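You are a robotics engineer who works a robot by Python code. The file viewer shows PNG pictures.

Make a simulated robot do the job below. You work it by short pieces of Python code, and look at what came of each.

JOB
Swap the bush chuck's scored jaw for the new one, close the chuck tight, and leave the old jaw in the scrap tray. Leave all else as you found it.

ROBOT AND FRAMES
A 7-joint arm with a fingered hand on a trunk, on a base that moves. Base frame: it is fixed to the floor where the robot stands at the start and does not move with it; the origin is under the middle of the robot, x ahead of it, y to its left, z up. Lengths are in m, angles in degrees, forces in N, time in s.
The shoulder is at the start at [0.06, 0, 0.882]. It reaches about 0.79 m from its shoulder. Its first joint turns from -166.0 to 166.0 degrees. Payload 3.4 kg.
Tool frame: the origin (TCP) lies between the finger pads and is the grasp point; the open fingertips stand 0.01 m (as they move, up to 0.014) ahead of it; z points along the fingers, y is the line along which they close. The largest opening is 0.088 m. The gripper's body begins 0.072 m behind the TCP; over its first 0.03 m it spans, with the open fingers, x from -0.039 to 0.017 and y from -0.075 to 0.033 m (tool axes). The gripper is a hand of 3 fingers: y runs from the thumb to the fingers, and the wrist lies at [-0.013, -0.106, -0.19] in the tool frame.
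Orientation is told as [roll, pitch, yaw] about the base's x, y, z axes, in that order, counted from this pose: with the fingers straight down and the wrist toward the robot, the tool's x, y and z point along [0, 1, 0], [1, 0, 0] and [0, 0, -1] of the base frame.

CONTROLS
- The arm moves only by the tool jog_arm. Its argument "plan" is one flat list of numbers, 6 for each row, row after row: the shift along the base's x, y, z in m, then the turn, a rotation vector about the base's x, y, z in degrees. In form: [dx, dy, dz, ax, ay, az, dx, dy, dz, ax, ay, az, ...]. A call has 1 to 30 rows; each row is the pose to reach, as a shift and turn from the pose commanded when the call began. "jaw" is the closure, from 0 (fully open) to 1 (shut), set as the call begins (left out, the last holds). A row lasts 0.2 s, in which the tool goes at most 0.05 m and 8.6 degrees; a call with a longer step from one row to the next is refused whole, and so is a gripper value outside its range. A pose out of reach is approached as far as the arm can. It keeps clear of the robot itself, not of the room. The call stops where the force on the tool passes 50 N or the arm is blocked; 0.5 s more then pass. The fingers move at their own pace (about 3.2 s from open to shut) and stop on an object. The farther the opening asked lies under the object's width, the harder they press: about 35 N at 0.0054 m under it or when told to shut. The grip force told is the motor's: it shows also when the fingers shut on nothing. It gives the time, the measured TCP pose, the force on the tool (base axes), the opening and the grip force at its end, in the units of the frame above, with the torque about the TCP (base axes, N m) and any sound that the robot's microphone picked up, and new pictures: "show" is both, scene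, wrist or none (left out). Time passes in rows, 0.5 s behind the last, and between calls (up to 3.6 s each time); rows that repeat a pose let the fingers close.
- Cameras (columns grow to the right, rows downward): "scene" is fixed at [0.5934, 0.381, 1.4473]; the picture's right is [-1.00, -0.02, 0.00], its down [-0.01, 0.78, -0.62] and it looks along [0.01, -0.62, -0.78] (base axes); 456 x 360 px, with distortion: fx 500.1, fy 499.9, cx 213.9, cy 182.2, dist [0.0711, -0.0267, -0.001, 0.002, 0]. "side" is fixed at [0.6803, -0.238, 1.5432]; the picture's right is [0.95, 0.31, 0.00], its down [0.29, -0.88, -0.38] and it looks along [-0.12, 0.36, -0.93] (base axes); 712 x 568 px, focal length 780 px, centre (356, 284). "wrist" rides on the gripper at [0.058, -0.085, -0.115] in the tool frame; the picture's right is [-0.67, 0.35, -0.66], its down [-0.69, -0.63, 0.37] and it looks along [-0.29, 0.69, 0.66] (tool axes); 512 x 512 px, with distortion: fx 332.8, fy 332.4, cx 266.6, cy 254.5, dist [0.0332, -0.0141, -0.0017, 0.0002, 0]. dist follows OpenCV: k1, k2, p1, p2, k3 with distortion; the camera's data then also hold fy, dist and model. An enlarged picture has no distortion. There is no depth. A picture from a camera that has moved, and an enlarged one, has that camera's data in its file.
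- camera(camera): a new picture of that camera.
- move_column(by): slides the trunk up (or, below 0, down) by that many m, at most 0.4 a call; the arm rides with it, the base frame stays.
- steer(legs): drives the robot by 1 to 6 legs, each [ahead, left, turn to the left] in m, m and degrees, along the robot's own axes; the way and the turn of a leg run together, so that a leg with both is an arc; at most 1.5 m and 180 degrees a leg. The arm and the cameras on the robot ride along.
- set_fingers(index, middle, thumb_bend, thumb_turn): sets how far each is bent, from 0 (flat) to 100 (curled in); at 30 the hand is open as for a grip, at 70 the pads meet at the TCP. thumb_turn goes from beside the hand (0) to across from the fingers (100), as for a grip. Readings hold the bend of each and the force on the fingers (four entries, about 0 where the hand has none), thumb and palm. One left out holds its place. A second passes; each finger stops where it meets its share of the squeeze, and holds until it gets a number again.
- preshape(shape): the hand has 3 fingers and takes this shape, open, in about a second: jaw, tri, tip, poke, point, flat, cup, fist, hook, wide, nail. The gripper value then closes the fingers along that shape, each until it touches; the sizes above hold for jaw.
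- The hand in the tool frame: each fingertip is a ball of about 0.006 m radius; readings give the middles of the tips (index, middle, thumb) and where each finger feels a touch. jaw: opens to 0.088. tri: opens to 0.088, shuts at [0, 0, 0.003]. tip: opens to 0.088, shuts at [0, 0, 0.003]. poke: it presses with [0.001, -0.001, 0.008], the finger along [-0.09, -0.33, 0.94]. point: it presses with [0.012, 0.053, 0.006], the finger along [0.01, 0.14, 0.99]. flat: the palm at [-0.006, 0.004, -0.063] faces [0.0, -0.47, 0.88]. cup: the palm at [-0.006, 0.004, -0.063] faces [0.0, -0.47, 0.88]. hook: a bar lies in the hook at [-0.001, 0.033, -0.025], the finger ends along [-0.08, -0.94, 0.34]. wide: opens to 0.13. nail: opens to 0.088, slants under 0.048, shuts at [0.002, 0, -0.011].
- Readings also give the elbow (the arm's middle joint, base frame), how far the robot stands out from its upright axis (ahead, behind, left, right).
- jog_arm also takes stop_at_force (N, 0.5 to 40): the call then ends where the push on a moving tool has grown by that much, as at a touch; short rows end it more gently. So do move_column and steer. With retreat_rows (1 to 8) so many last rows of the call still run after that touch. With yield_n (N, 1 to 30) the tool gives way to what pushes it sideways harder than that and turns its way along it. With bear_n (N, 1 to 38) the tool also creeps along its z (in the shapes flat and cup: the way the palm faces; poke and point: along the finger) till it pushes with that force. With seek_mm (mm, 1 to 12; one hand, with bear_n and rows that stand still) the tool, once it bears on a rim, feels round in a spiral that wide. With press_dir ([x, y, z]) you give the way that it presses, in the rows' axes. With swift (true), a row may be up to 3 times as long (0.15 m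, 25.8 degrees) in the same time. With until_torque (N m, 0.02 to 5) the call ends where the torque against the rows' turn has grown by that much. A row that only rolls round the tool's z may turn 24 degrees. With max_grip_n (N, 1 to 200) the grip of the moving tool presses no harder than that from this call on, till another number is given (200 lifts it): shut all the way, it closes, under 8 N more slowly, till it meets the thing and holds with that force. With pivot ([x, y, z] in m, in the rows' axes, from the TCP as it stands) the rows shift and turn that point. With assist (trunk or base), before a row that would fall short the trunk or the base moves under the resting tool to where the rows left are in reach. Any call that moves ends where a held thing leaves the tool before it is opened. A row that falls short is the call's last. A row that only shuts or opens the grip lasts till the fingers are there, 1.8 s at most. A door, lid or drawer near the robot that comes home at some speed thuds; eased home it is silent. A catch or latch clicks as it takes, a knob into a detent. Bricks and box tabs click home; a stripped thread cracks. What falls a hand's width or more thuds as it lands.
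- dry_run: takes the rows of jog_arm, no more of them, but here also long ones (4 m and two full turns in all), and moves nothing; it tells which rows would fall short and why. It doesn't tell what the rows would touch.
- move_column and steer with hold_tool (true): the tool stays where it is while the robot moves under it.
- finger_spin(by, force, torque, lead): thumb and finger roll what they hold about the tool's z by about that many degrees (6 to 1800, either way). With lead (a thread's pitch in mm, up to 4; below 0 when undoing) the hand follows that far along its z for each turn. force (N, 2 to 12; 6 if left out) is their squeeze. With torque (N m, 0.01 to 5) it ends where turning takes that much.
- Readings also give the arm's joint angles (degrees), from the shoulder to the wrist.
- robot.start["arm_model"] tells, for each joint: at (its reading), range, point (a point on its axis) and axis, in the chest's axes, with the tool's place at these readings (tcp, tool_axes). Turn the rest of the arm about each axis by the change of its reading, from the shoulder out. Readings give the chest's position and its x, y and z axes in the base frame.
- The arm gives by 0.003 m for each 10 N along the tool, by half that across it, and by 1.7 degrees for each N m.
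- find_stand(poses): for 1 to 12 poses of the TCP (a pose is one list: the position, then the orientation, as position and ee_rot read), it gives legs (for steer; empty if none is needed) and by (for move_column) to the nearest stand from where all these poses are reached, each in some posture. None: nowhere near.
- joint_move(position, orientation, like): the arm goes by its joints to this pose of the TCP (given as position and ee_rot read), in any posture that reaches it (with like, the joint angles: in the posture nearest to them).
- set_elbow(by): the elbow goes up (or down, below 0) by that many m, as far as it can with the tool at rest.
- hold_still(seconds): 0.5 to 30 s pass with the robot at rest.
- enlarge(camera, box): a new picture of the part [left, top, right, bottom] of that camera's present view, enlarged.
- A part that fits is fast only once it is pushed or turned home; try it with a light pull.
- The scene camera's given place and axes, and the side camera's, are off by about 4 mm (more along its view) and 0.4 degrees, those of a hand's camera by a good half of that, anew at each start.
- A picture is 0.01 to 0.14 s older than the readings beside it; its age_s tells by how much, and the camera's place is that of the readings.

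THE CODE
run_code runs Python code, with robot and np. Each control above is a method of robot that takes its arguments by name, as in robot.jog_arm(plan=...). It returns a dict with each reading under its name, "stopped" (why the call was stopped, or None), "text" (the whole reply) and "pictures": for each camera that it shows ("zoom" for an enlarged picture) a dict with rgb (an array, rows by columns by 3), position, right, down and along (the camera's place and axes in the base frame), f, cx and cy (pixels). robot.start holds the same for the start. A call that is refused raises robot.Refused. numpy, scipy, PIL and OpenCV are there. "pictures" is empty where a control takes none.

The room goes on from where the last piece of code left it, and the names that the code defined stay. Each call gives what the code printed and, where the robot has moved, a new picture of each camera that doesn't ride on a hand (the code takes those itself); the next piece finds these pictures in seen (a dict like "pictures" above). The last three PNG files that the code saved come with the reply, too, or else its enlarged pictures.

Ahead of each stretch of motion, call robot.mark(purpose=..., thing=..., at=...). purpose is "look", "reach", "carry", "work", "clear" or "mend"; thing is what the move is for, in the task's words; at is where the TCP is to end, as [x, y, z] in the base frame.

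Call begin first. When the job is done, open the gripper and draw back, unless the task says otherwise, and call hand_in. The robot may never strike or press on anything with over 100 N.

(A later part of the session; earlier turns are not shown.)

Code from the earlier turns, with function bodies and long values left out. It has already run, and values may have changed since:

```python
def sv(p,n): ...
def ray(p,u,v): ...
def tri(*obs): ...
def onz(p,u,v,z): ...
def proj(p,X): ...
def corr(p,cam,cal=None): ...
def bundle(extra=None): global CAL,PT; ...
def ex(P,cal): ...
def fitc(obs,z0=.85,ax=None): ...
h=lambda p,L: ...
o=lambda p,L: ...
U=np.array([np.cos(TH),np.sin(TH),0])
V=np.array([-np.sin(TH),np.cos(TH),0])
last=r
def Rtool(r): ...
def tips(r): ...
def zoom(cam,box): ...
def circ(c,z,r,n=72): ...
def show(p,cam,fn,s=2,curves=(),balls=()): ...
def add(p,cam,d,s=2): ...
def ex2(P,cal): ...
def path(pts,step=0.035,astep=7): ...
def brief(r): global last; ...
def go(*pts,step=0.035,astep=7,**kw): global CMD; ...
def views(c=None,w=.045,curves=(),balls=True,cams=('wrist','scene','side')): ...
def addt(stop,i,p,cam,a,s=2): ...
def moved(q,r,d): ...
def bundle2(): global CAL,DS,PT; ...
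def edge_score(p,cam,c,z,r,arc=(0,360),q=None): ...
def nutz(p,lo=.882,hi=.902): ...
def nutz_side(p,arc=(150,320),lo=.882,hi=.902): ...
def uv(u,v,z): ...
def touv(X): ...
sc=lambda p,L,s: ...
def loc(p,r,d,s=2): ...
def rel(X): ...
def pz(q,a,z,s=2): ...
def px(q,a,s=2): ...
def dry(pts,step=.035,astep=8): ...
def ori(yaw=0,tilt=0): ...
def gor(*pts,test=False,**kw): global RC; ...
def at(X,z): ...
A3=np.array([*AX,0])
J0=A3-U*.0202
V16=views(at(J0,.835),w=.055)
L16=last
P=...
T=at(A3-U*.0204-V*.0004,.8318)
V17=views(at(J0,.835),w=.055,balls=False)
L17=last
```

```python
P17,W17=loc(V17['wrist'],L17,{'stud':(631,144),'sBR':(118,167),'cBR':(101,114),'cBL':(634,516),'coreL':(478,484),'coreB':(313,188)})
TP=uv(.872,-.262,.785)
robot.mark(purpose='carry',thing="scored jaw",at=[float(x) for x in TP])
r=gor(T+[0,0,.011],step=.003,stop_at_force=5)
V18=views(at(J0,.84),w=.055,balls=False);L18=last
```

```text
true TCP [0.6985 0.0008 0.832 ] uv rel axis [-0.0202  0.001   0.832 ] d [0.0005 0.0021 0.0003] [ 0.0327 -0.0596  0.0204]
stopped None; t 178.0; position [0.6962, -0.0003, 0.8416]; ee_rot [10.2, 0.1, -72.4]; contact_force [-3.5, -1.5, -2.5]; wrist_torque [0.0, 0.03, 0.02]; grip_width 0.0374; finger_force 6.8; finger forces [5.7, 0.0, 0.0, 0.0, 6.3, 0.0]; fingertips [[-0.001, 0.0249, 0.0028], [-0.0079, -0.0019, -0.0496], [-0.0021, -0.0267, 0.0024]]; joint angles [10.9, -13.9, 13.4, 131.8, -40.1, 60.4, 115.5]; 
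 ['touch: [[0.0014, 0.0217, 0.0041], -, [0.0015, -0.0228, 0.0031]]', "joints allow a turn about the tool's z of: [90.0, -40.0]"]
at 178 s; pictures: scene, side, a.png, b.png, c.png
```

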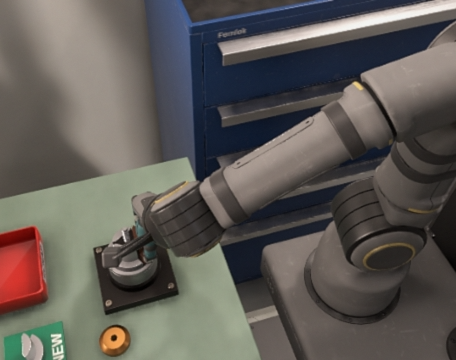

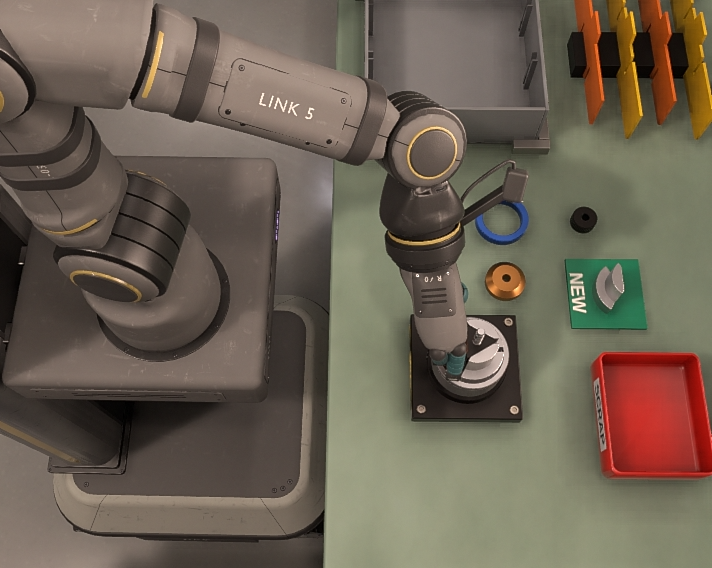

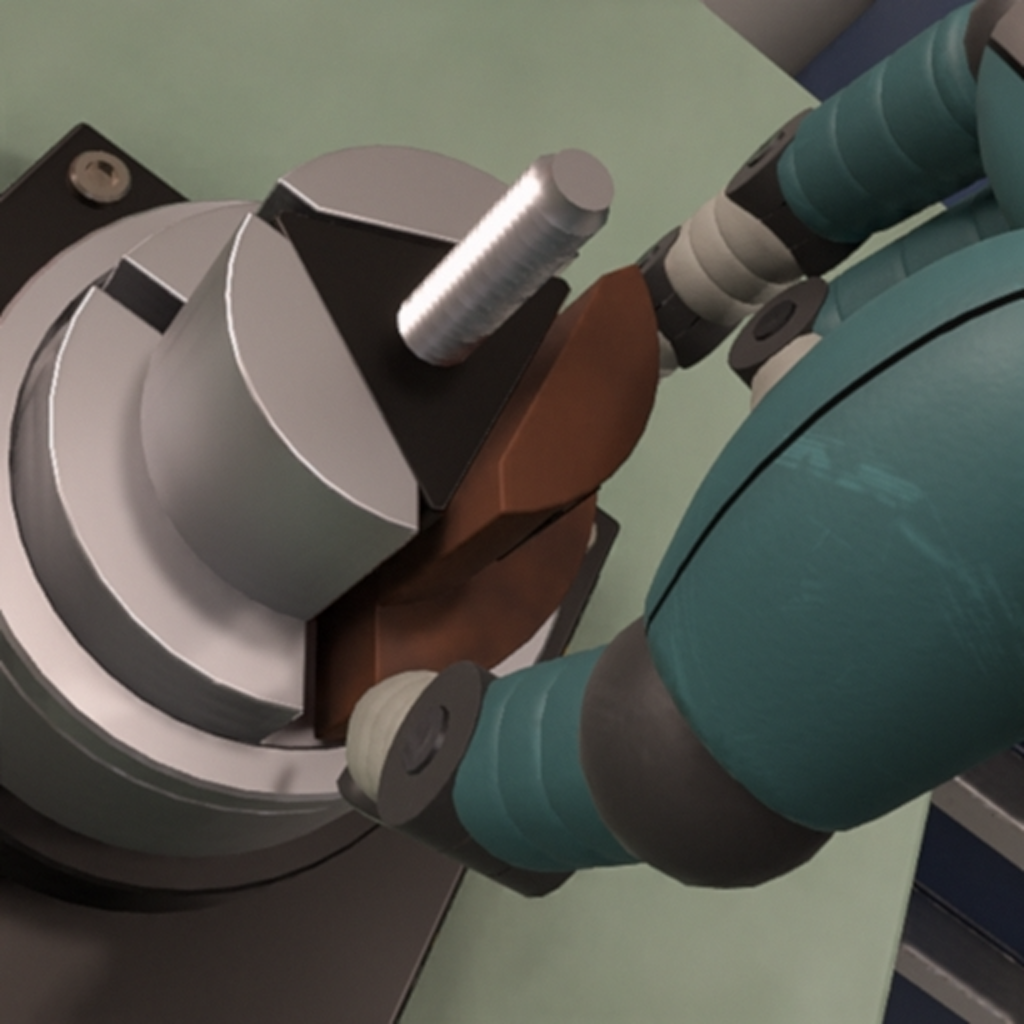

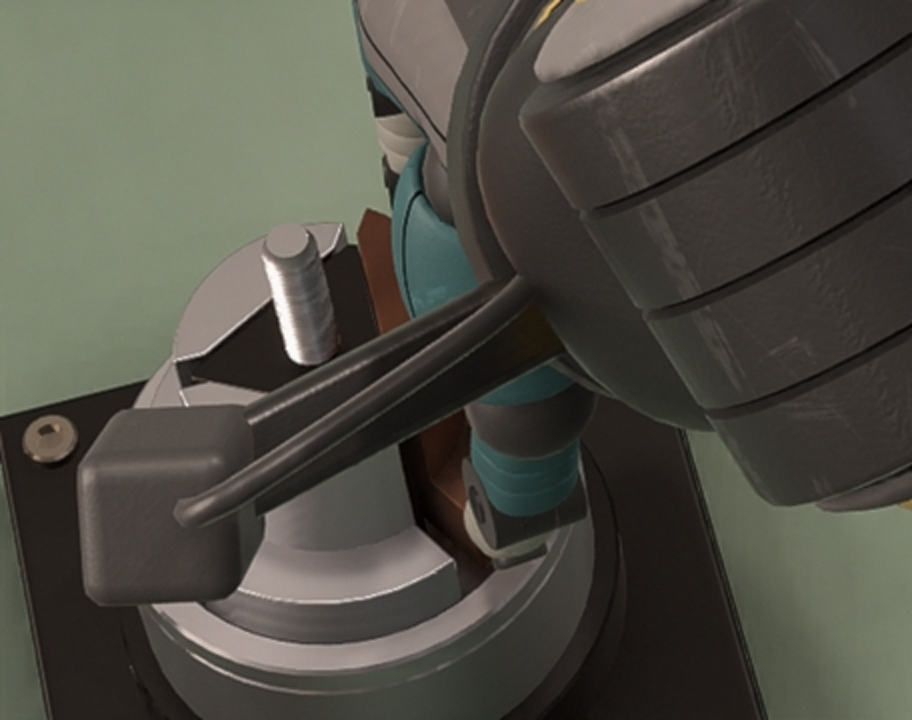

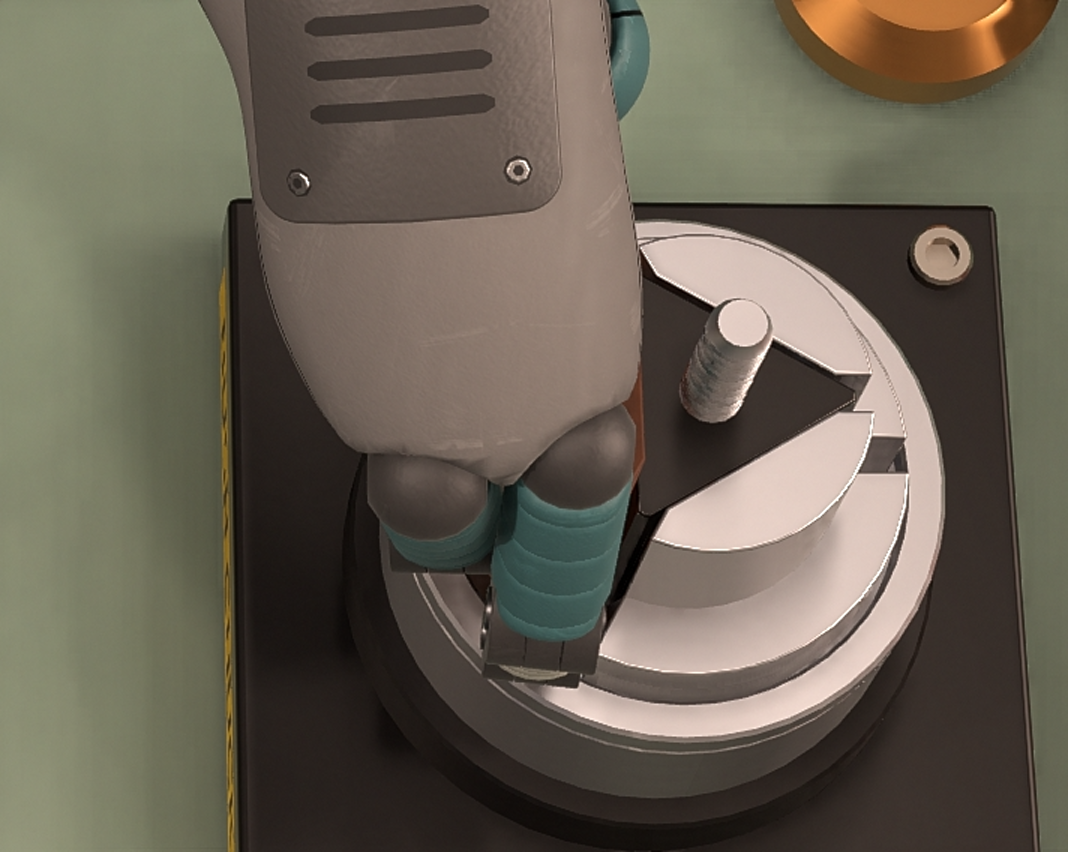

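```python
robot.mark(purpose='mend',thing="scored jaw",at=[float(x) for x in T])
r=gor(T+[0,0,.001],step=.003,stop_at_force=7)
CMD=T+[0,0,.001]
r=gor(CMD+U*.0005,jaw=0.36)
V19=views(at(J0,.835),w=.055,balls=False);L19=last
```

```text
stopped None; t 179.2; position [0.6974, -0.0002, 0.833]; ee_rot [10.3, 0.1, -72.4]; contact_force [-3.0, -1.3, 0.0]; wrist_torque [0.0, -0.02, 0.06]; grip_width 0.0371; finger_force 7.4; finger forces [5.4, 0.0, 0.0, 0.0, 5.7, 0.1]; fingertips [[-0.001, 0.0249, 0.0028], [-0.0079, -0.0019, -0.0496], [-0.0013, -0.0258, 0.0024]]; joint angles [11.0, -13.3, 13.7, 132.8, -40.8, 59.1, 116.8]; 
 ['touch: [[0.0013, 0.0222, 0.0043], -, [0.0009, -0.0236, 0.0035]]', "joints allow a turn about the tool's z of: [90.0, -40.0]"]
stopped None; t 180.6; position [0.6981, -0.0002, 0.8329]; ee_rot [10.3, 0.1, -72.2]; contact_force [0.4, -0.2, -0.9]; wrist_torque [-0.01, 0.0, 0.02]; grip_width 0.0572; finger_force 0.0; finger forces [0.0, 0.0, 0.0, 0.0, 0.0, 0.0]; fingertips [[0.0005, 0.0344, 0.003], [-0.0082, -0.0036, -0.0408], [-0.0001, -0.0347, 0.002]]; joint angles [11.0, -13.0, 13.7, 132.8, -41.0, 59.0, 117.1]; 
 ["joints allow a turn about the tool's z of: [90.0, -40.0]"]
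at 181 s; pictures: scene, side, a.png, b.png, c.png
```

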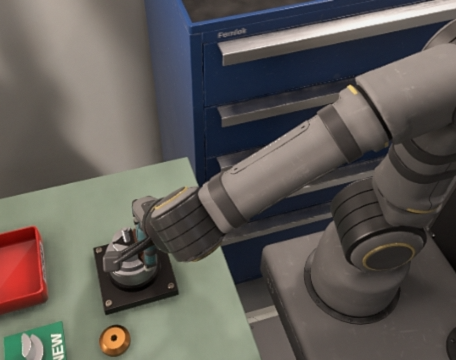

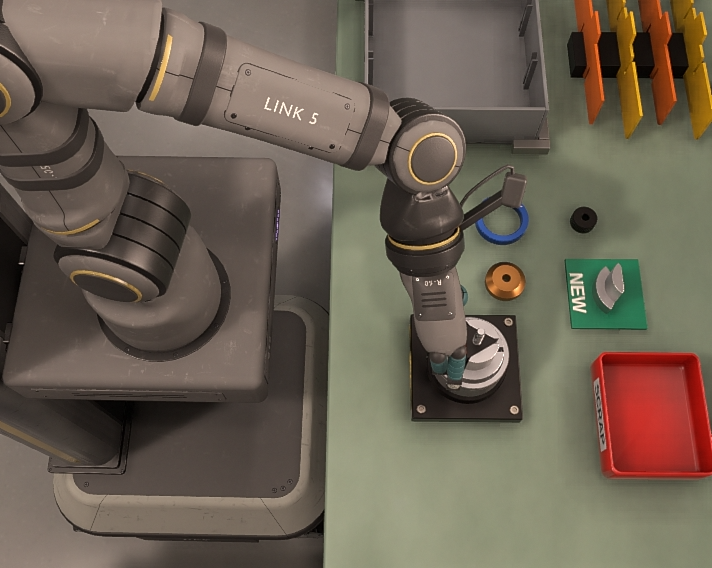

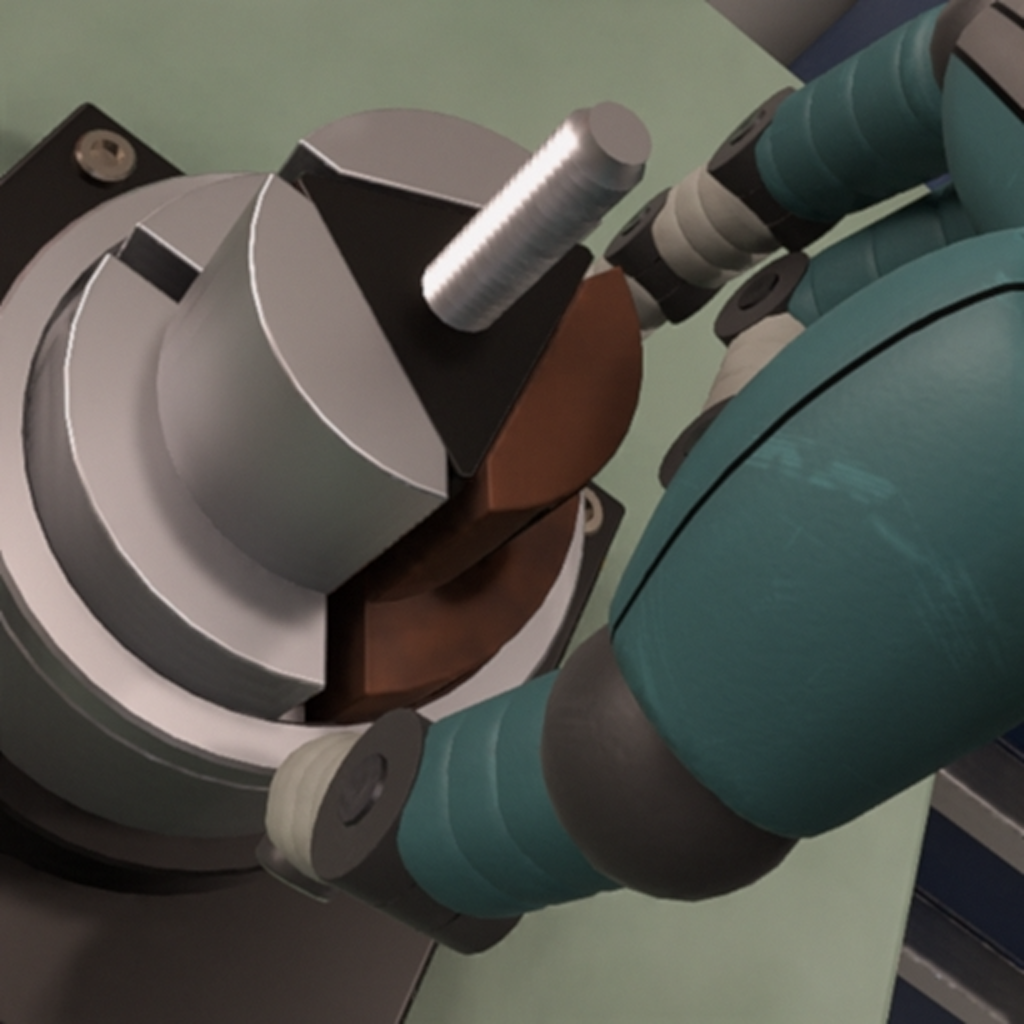

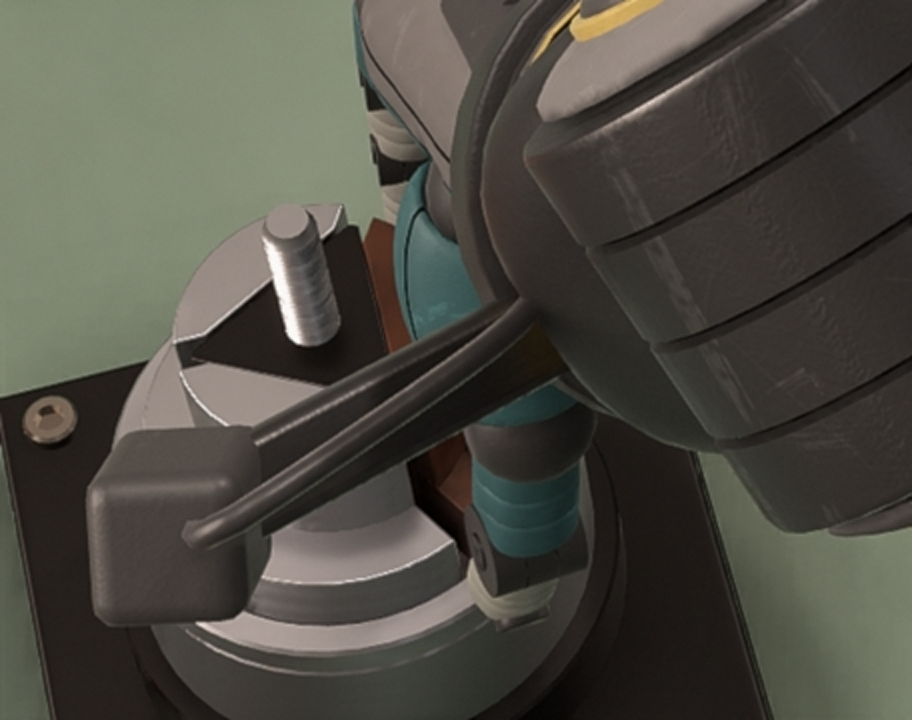

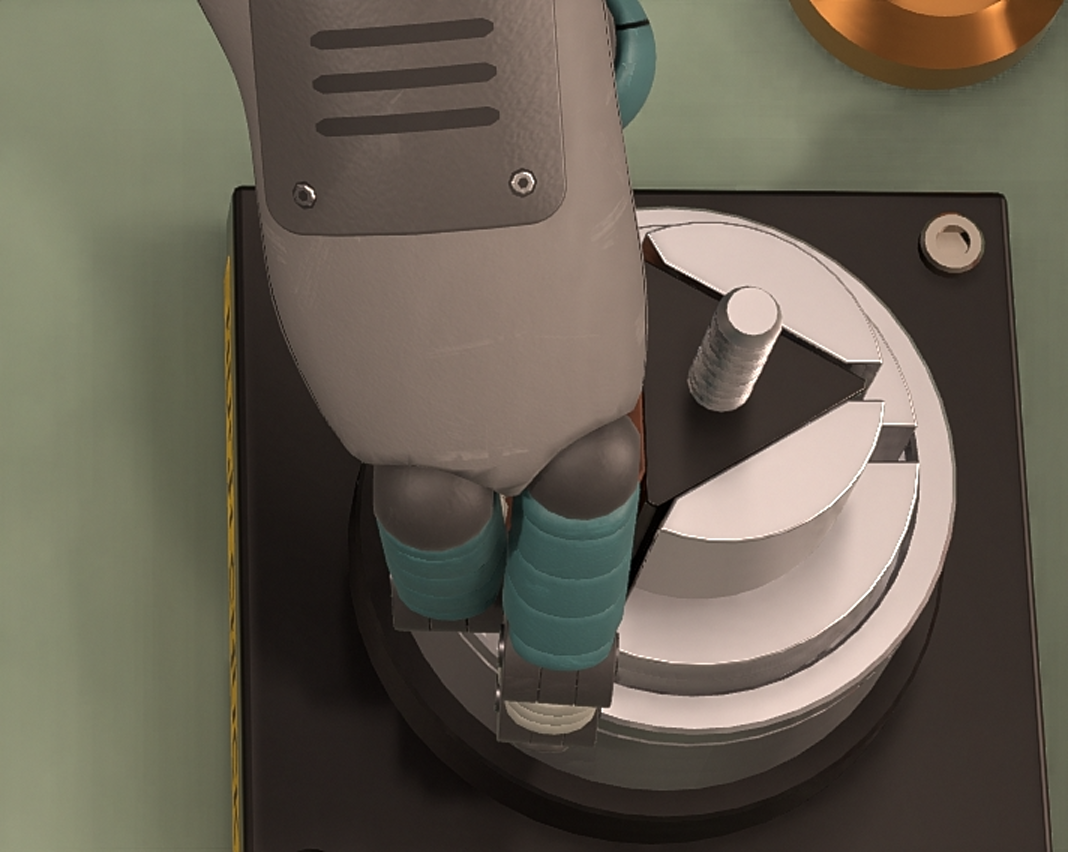

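```python
P19,W19=loc(V19['wrist'],L19,{'stud':(619,134),'sBR':(106,156),'cBR':(88,102),'cBL':(623,508),'coreL':(466,474),'coreB':(302,178)})
CMD=P19.copy();T=at(A3-U*.0176+V*.0005,.8318)
r=gor(T)
V20=views(at(J0,.835),w=.055,balls=False);L20=last
```

```text
true TCP [0.6971 0.0014 0.833 ] uv rel axis [-0.0213  0.002   0.833 ] d [-0.001   0.0016  0.0001] [-0.1239  0.0378  0.0546]
stopped None; t 181.3; position [0.7018, -0.0011, 0.8323]; ee_rot [10.2, -0.1, -72.3]; contact_force [-0.2, -0.5, -0.4]; wrist_torque [0.03, 0.0, -0.04]; grip_width 0.0571; finger_force 0.2; finger forces [0.0, 0.0, 0.0, 0.0, 0.1, 0.1]; fingertips [[0.0005, 0.0344, 0.003], [-0.0077, -0.0033, -0.0389], [-0.0001, -0.0347, 0.002]]; joint angles [11.2, -11.9, 13.6, 132.0, -41.4, 58.7, 117.3]; 
 ["joints allow a turn about the tool's z of: [100.0, -40.0]"]
at 181 s; pictures: scene, side, a.png, b.png, c.png
```

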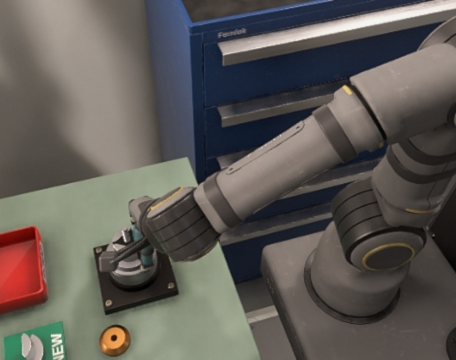

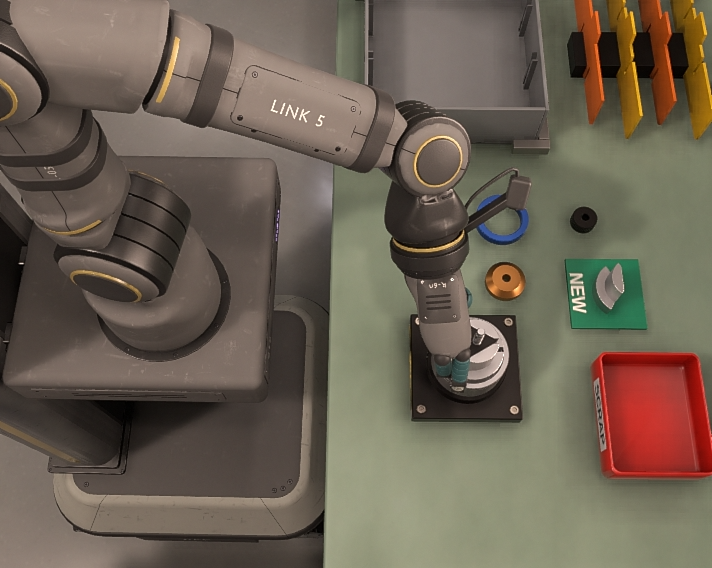

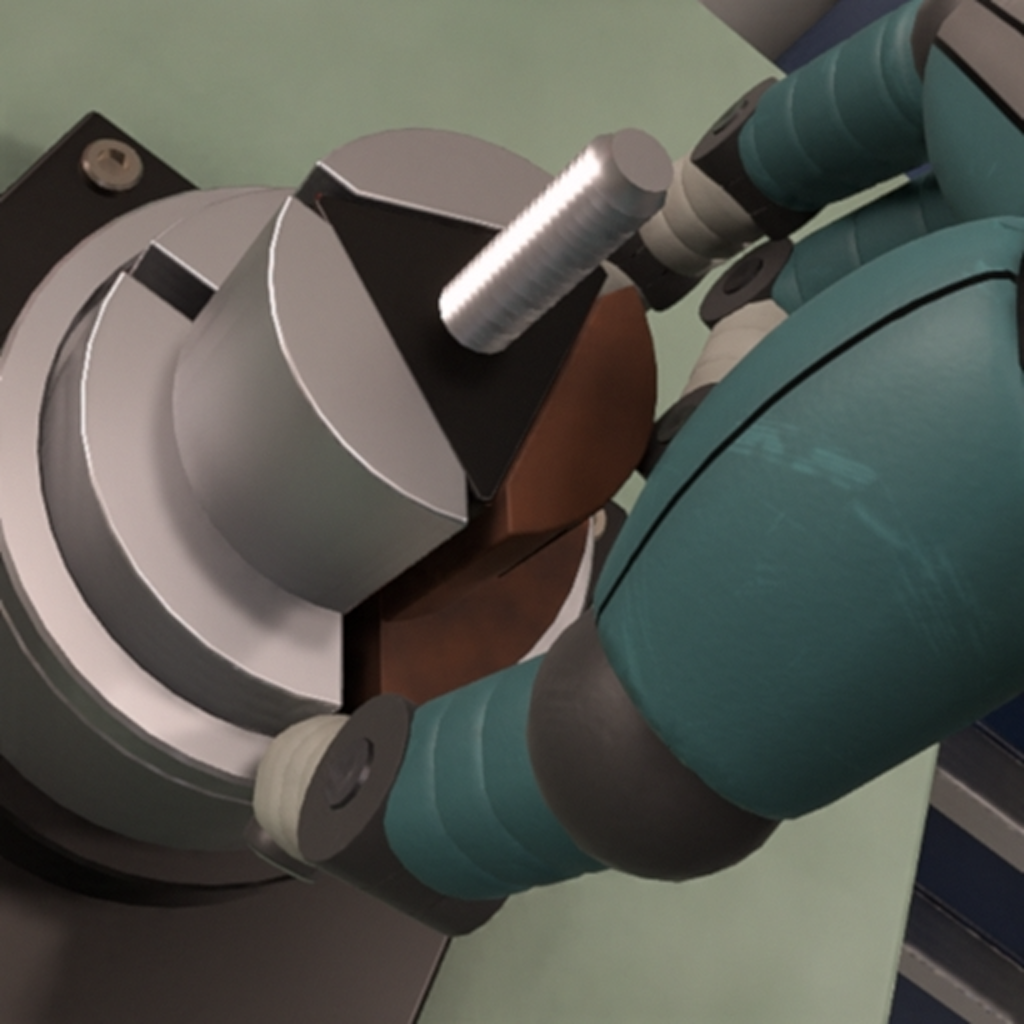

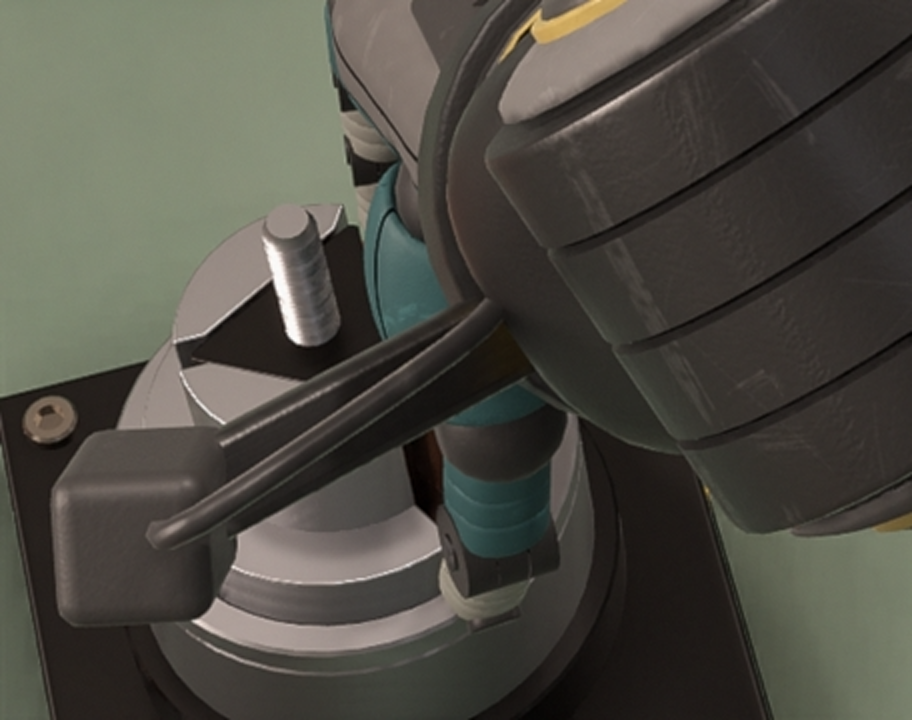

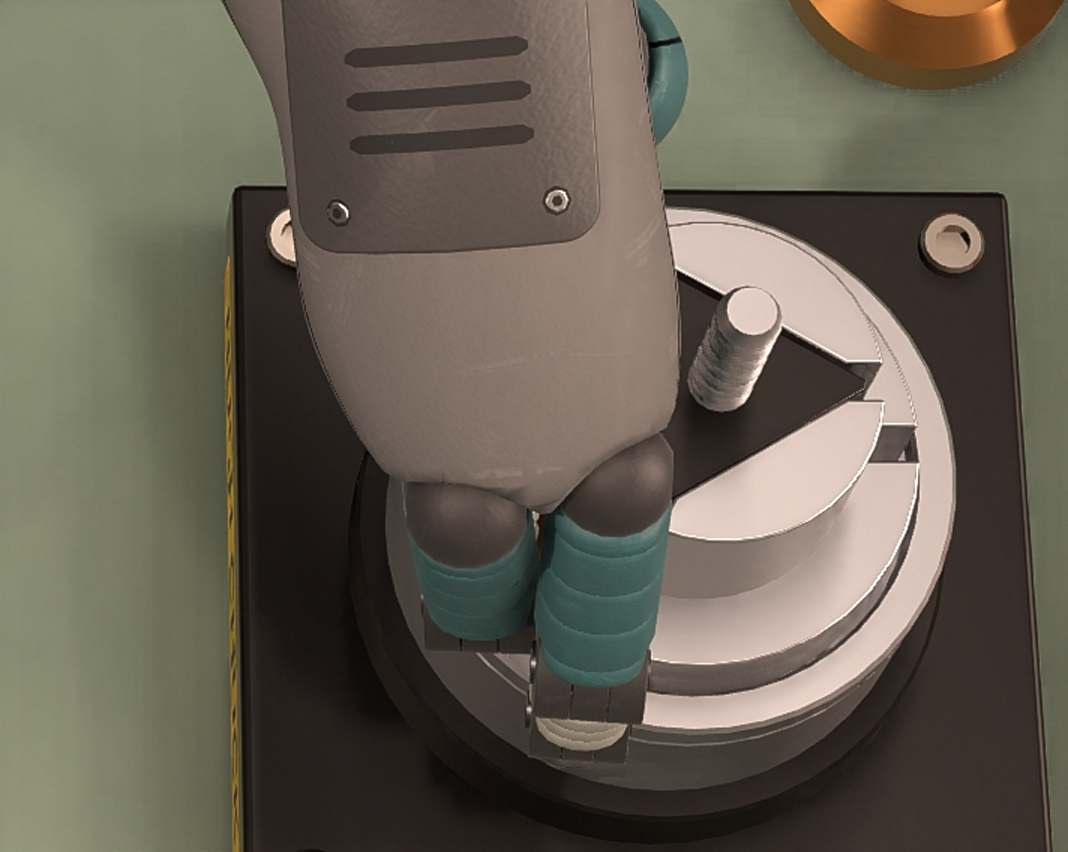

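```python
P20,W20=loc(V20['wrist'],L20,{'stud':(642,160),'sBR':(112,164),'cBR':(94,111),'coreL':(486,498),'coreB':(318,201)})
T=CMD-U*.0012+V*.0003
r=gor(*[T]*6,jaw=1,max_grip_n=7)
V21=views(at(J0,.835),w=.055,balls=False);L21=last
```

```text
true TCP [0.7031 0.0006 0.8324] uv rel axis [-0.0159 -0.0005  0.8324] d [0.0013 0.0017 0.0001] [ 0.0473 -0.0122 -0.001 ]
stopped None; t 182.7; position [0.7009, -0.0006, 0.8311]; ee_rot [10.2, -0.2, -72.3]; contact_force [-1.3, 0.0, -0.2]; wrist_torque [-0.06, -0.03, -0.03]; grip_width 0.0437; finger_force 7.4; finger forces [7.7, 0.0, 0.0, 0.1, 6.5, 0.0]; fingertips [[-0.0006, 0.0267, 0.0035], [-0.0067, -0.0031, -0.0455], [0.0, -0.0306, 0.0014]]; joint angles [11.2, -12.2, 13.8, 132.4, -41.5, 58.7, 117.6]; 
 ['mean force: [-0.54, -0.14, 0.5]', 'touch: [[0.0004, 0.0253, 0.0046], -, [0.0007, -0.0261, 0.0033]]', "joints allow a turn about the tool's z of: [100.0, -40.0]"]
at 183 s; pictures: scene, side, a.png, b.png, c.png
```

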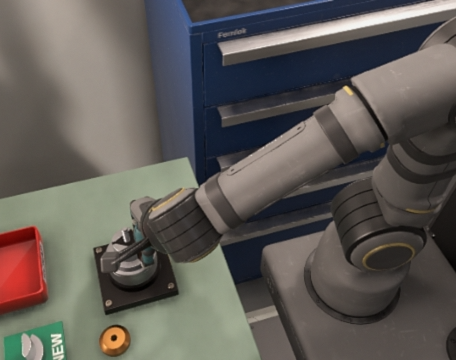

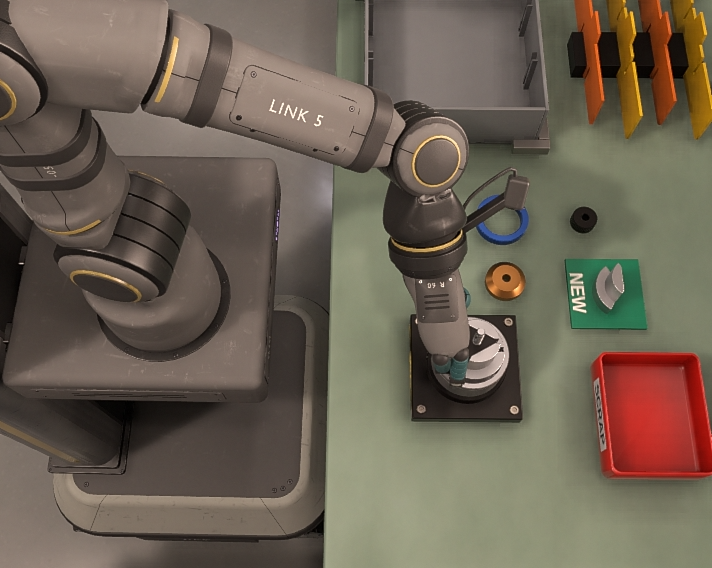

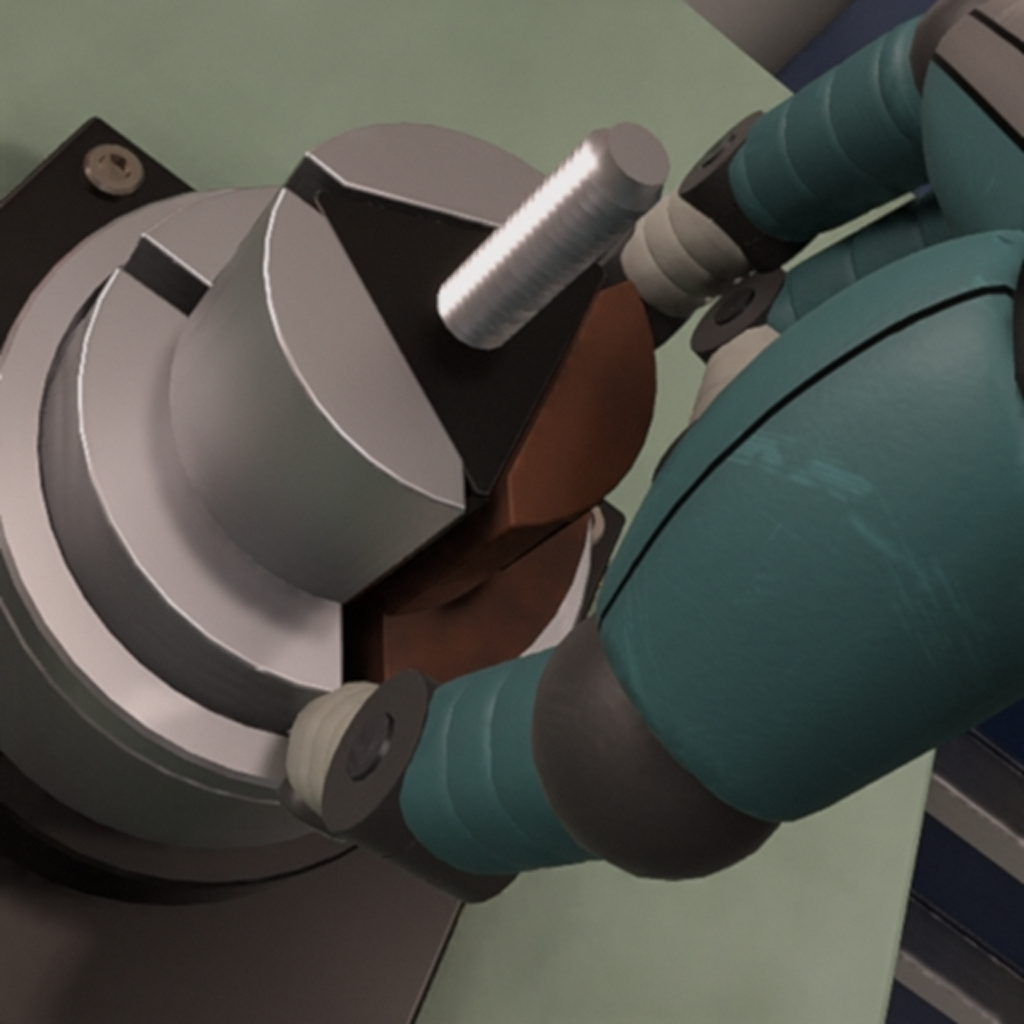

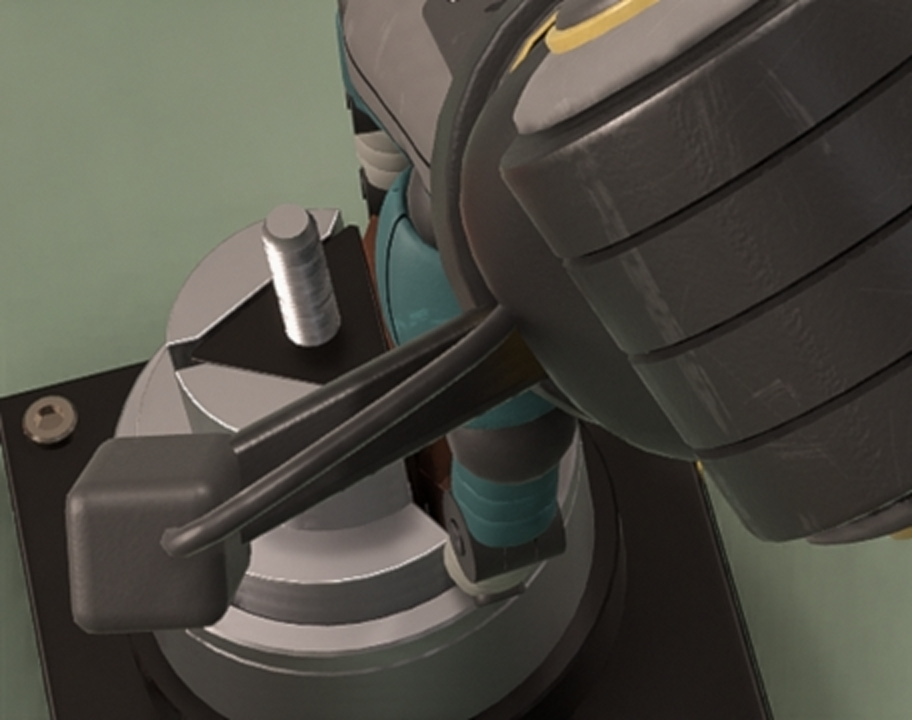

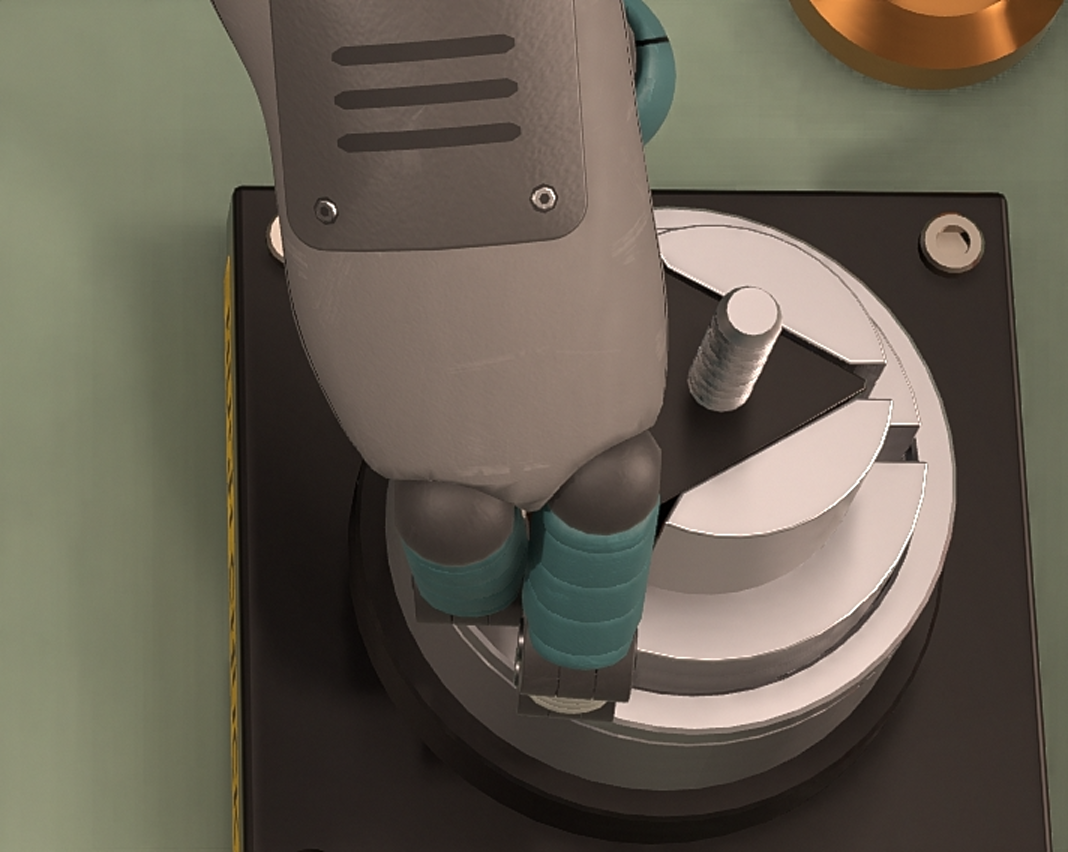

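```python
P21,W21=loc(V21['wrist'],L21,{'stud':(639,154),'sBR':(114,169),'cBR':(96,116),'coreL':(483,492),'coreB':(317,198)})
robot.mark(purpose='carry',thing="scored jaw",at=[float(x) for x in TP])
r=gor(T+[0,0,.006],step=.002,stop_at_force=6)
V22=views(at(J0,.835),w=.055,balls=False);L22=last
```

```text
true TCP [0.702  0.0014 0.8318] uv rel axis [-0.0167  0.0005  0.8318] d [0.0011 0.002  0.0007] [ 0.0629 -0.0209  0.0211]
stopped None; t 183.9; position [0.7011, -0.0002, 0.8349]; ee_rot [10.2, 0.0, -72.3]; contact_force [-2.8, -0.4, -2.0]; wrist_torque [-0.01, 0.02, -0.01]; grip_width 0.0434; finger_force 6.6; finger forces [6.9, 0.0, 0.1, 0.0, 6.5, 0.0]; fingertips [[-0.0006, 0.0267, 0.0035], [-0.0064, -0.0024, -0.0491], [0.0, -0.0306, 0.0014]]; joint angles [11.2, -12.4, 13.6, 131.7, -41.0, 59.3, 116.6]; 
 ['touch: [[0.0003, 0.0242, 0.0048], -, [0.0009, -0.0264, 0.0018]]', "joints allow a turn about the tool's z of: [100.0, -40.0]"]
at 184 s; pictures: scene, side, a.png, b.png, c.png
```

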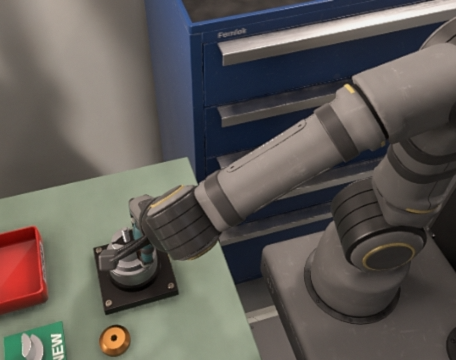

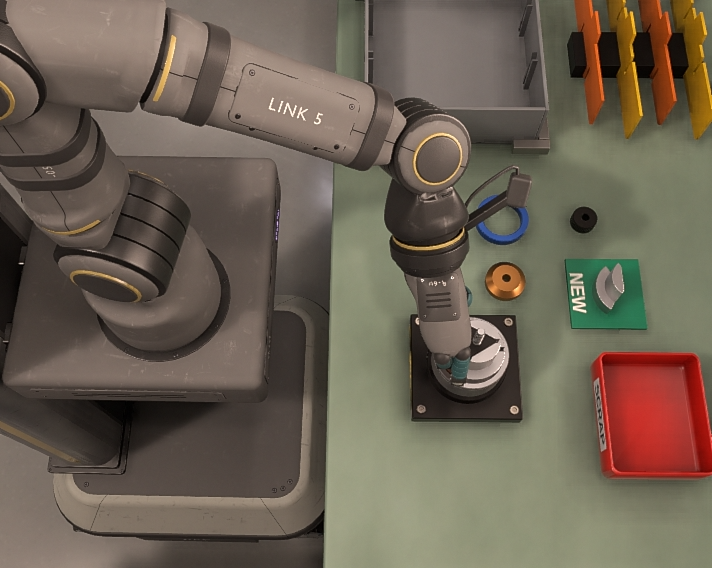

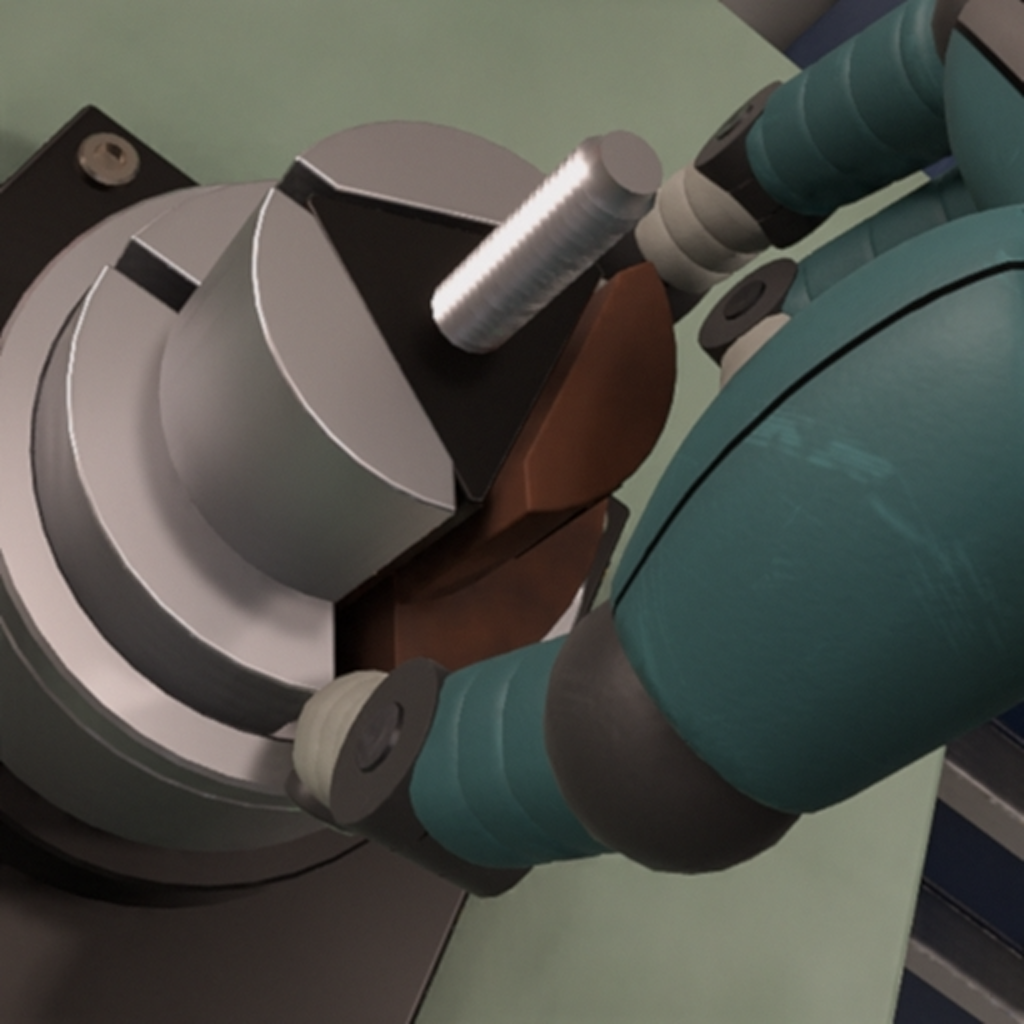

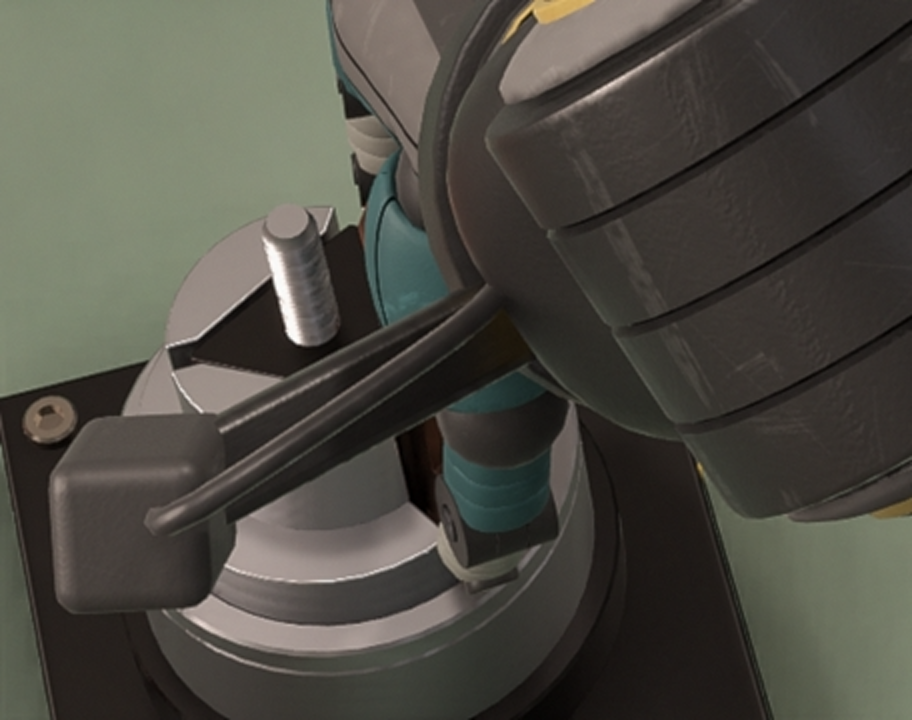

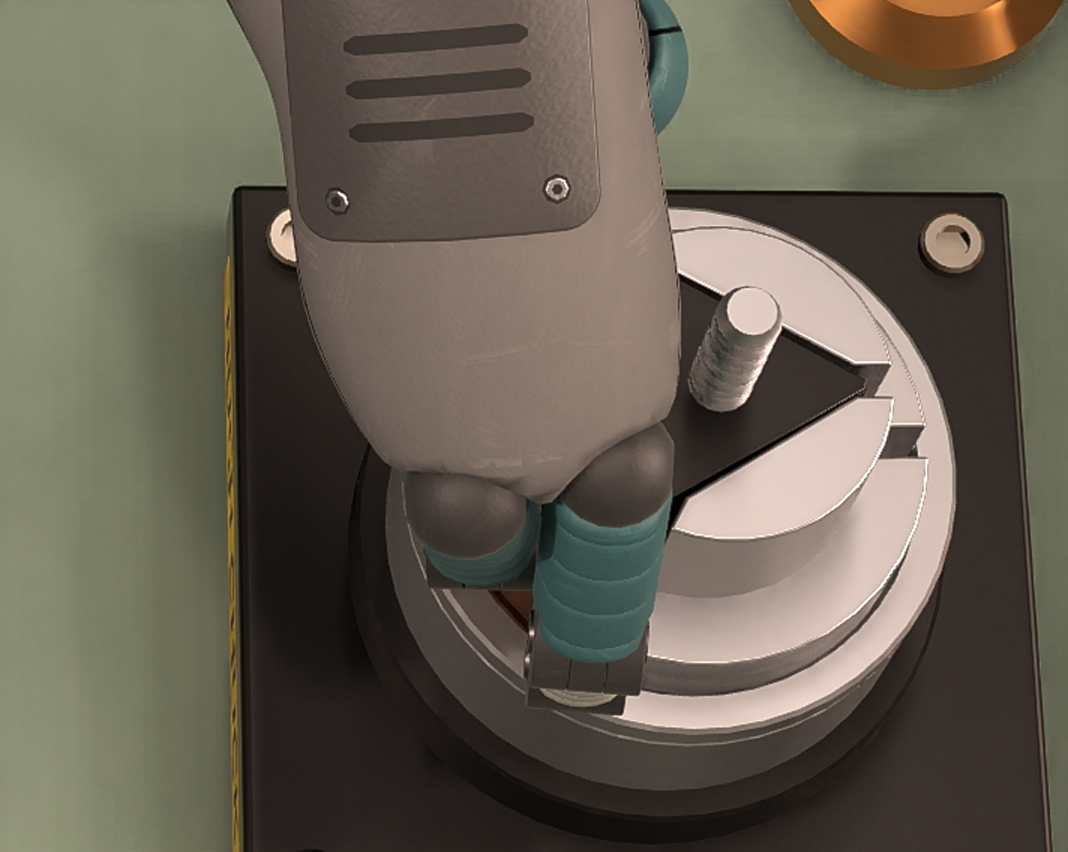

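```python
r=gor(T+[0,0,.010]-U*.0008,T+[0,0,.014]-U*.0012,T+[0,0,.018]-U*.003,T+[0,0,.024]-U*.006,step=.007)
V23=views(at(J0,.85),w=.055,balls=False);L23=last
TP=uv(.870,-.258,.7805)
pts=[at(CMD-U*.004,.885),at(CMD-U*.002,.918),at(CMD*.7+TP*.3,.925),at(CMD*.2+TP*.8,.89),at(TP,.84),at(TP,.81),at(TP,.792)]
gor(*pts,test=True)
```

```text
stopped None; t 185.2; position [0.6957, -0.0024, 0.8549]; ee_rot [10.2, 0.0, -72.3]; contact_force [-0.6, -0.6, -0.9]; wrist_torque [-0.03, 0.02, 0.01]; grip_width 0.0435; finger_force 6.9; finger forces [6.0, 0.1, 0.1, 0.0, 6.2, 0.1]; fingertips [[-0.0006, 0.0267, 0.0035], [-0.0064, -0.0024, -0.0491], [0.0, -0.0306, 0.0014]]; joint angles [10.8, -15.8, 12.9, 130.9, -38.9, 62.0, 113.0]; 
 ['touch: [[0.0013, 0.0243, 0.0034], -, [0.0002, -0.0253, 0.0016]]', "joints allow a turn about the tool's z of: [90.0, -50.0]"]
12 every row is in reach
fingertips at the last pose, as now bent (base frame): [[0.918, -0.01, 0.787], [0.893, 0.013, 0.838], [0.9, 0.044, 0.789]]
at 185 s; pictures: scene, side, a.png, b.png, c.png
```

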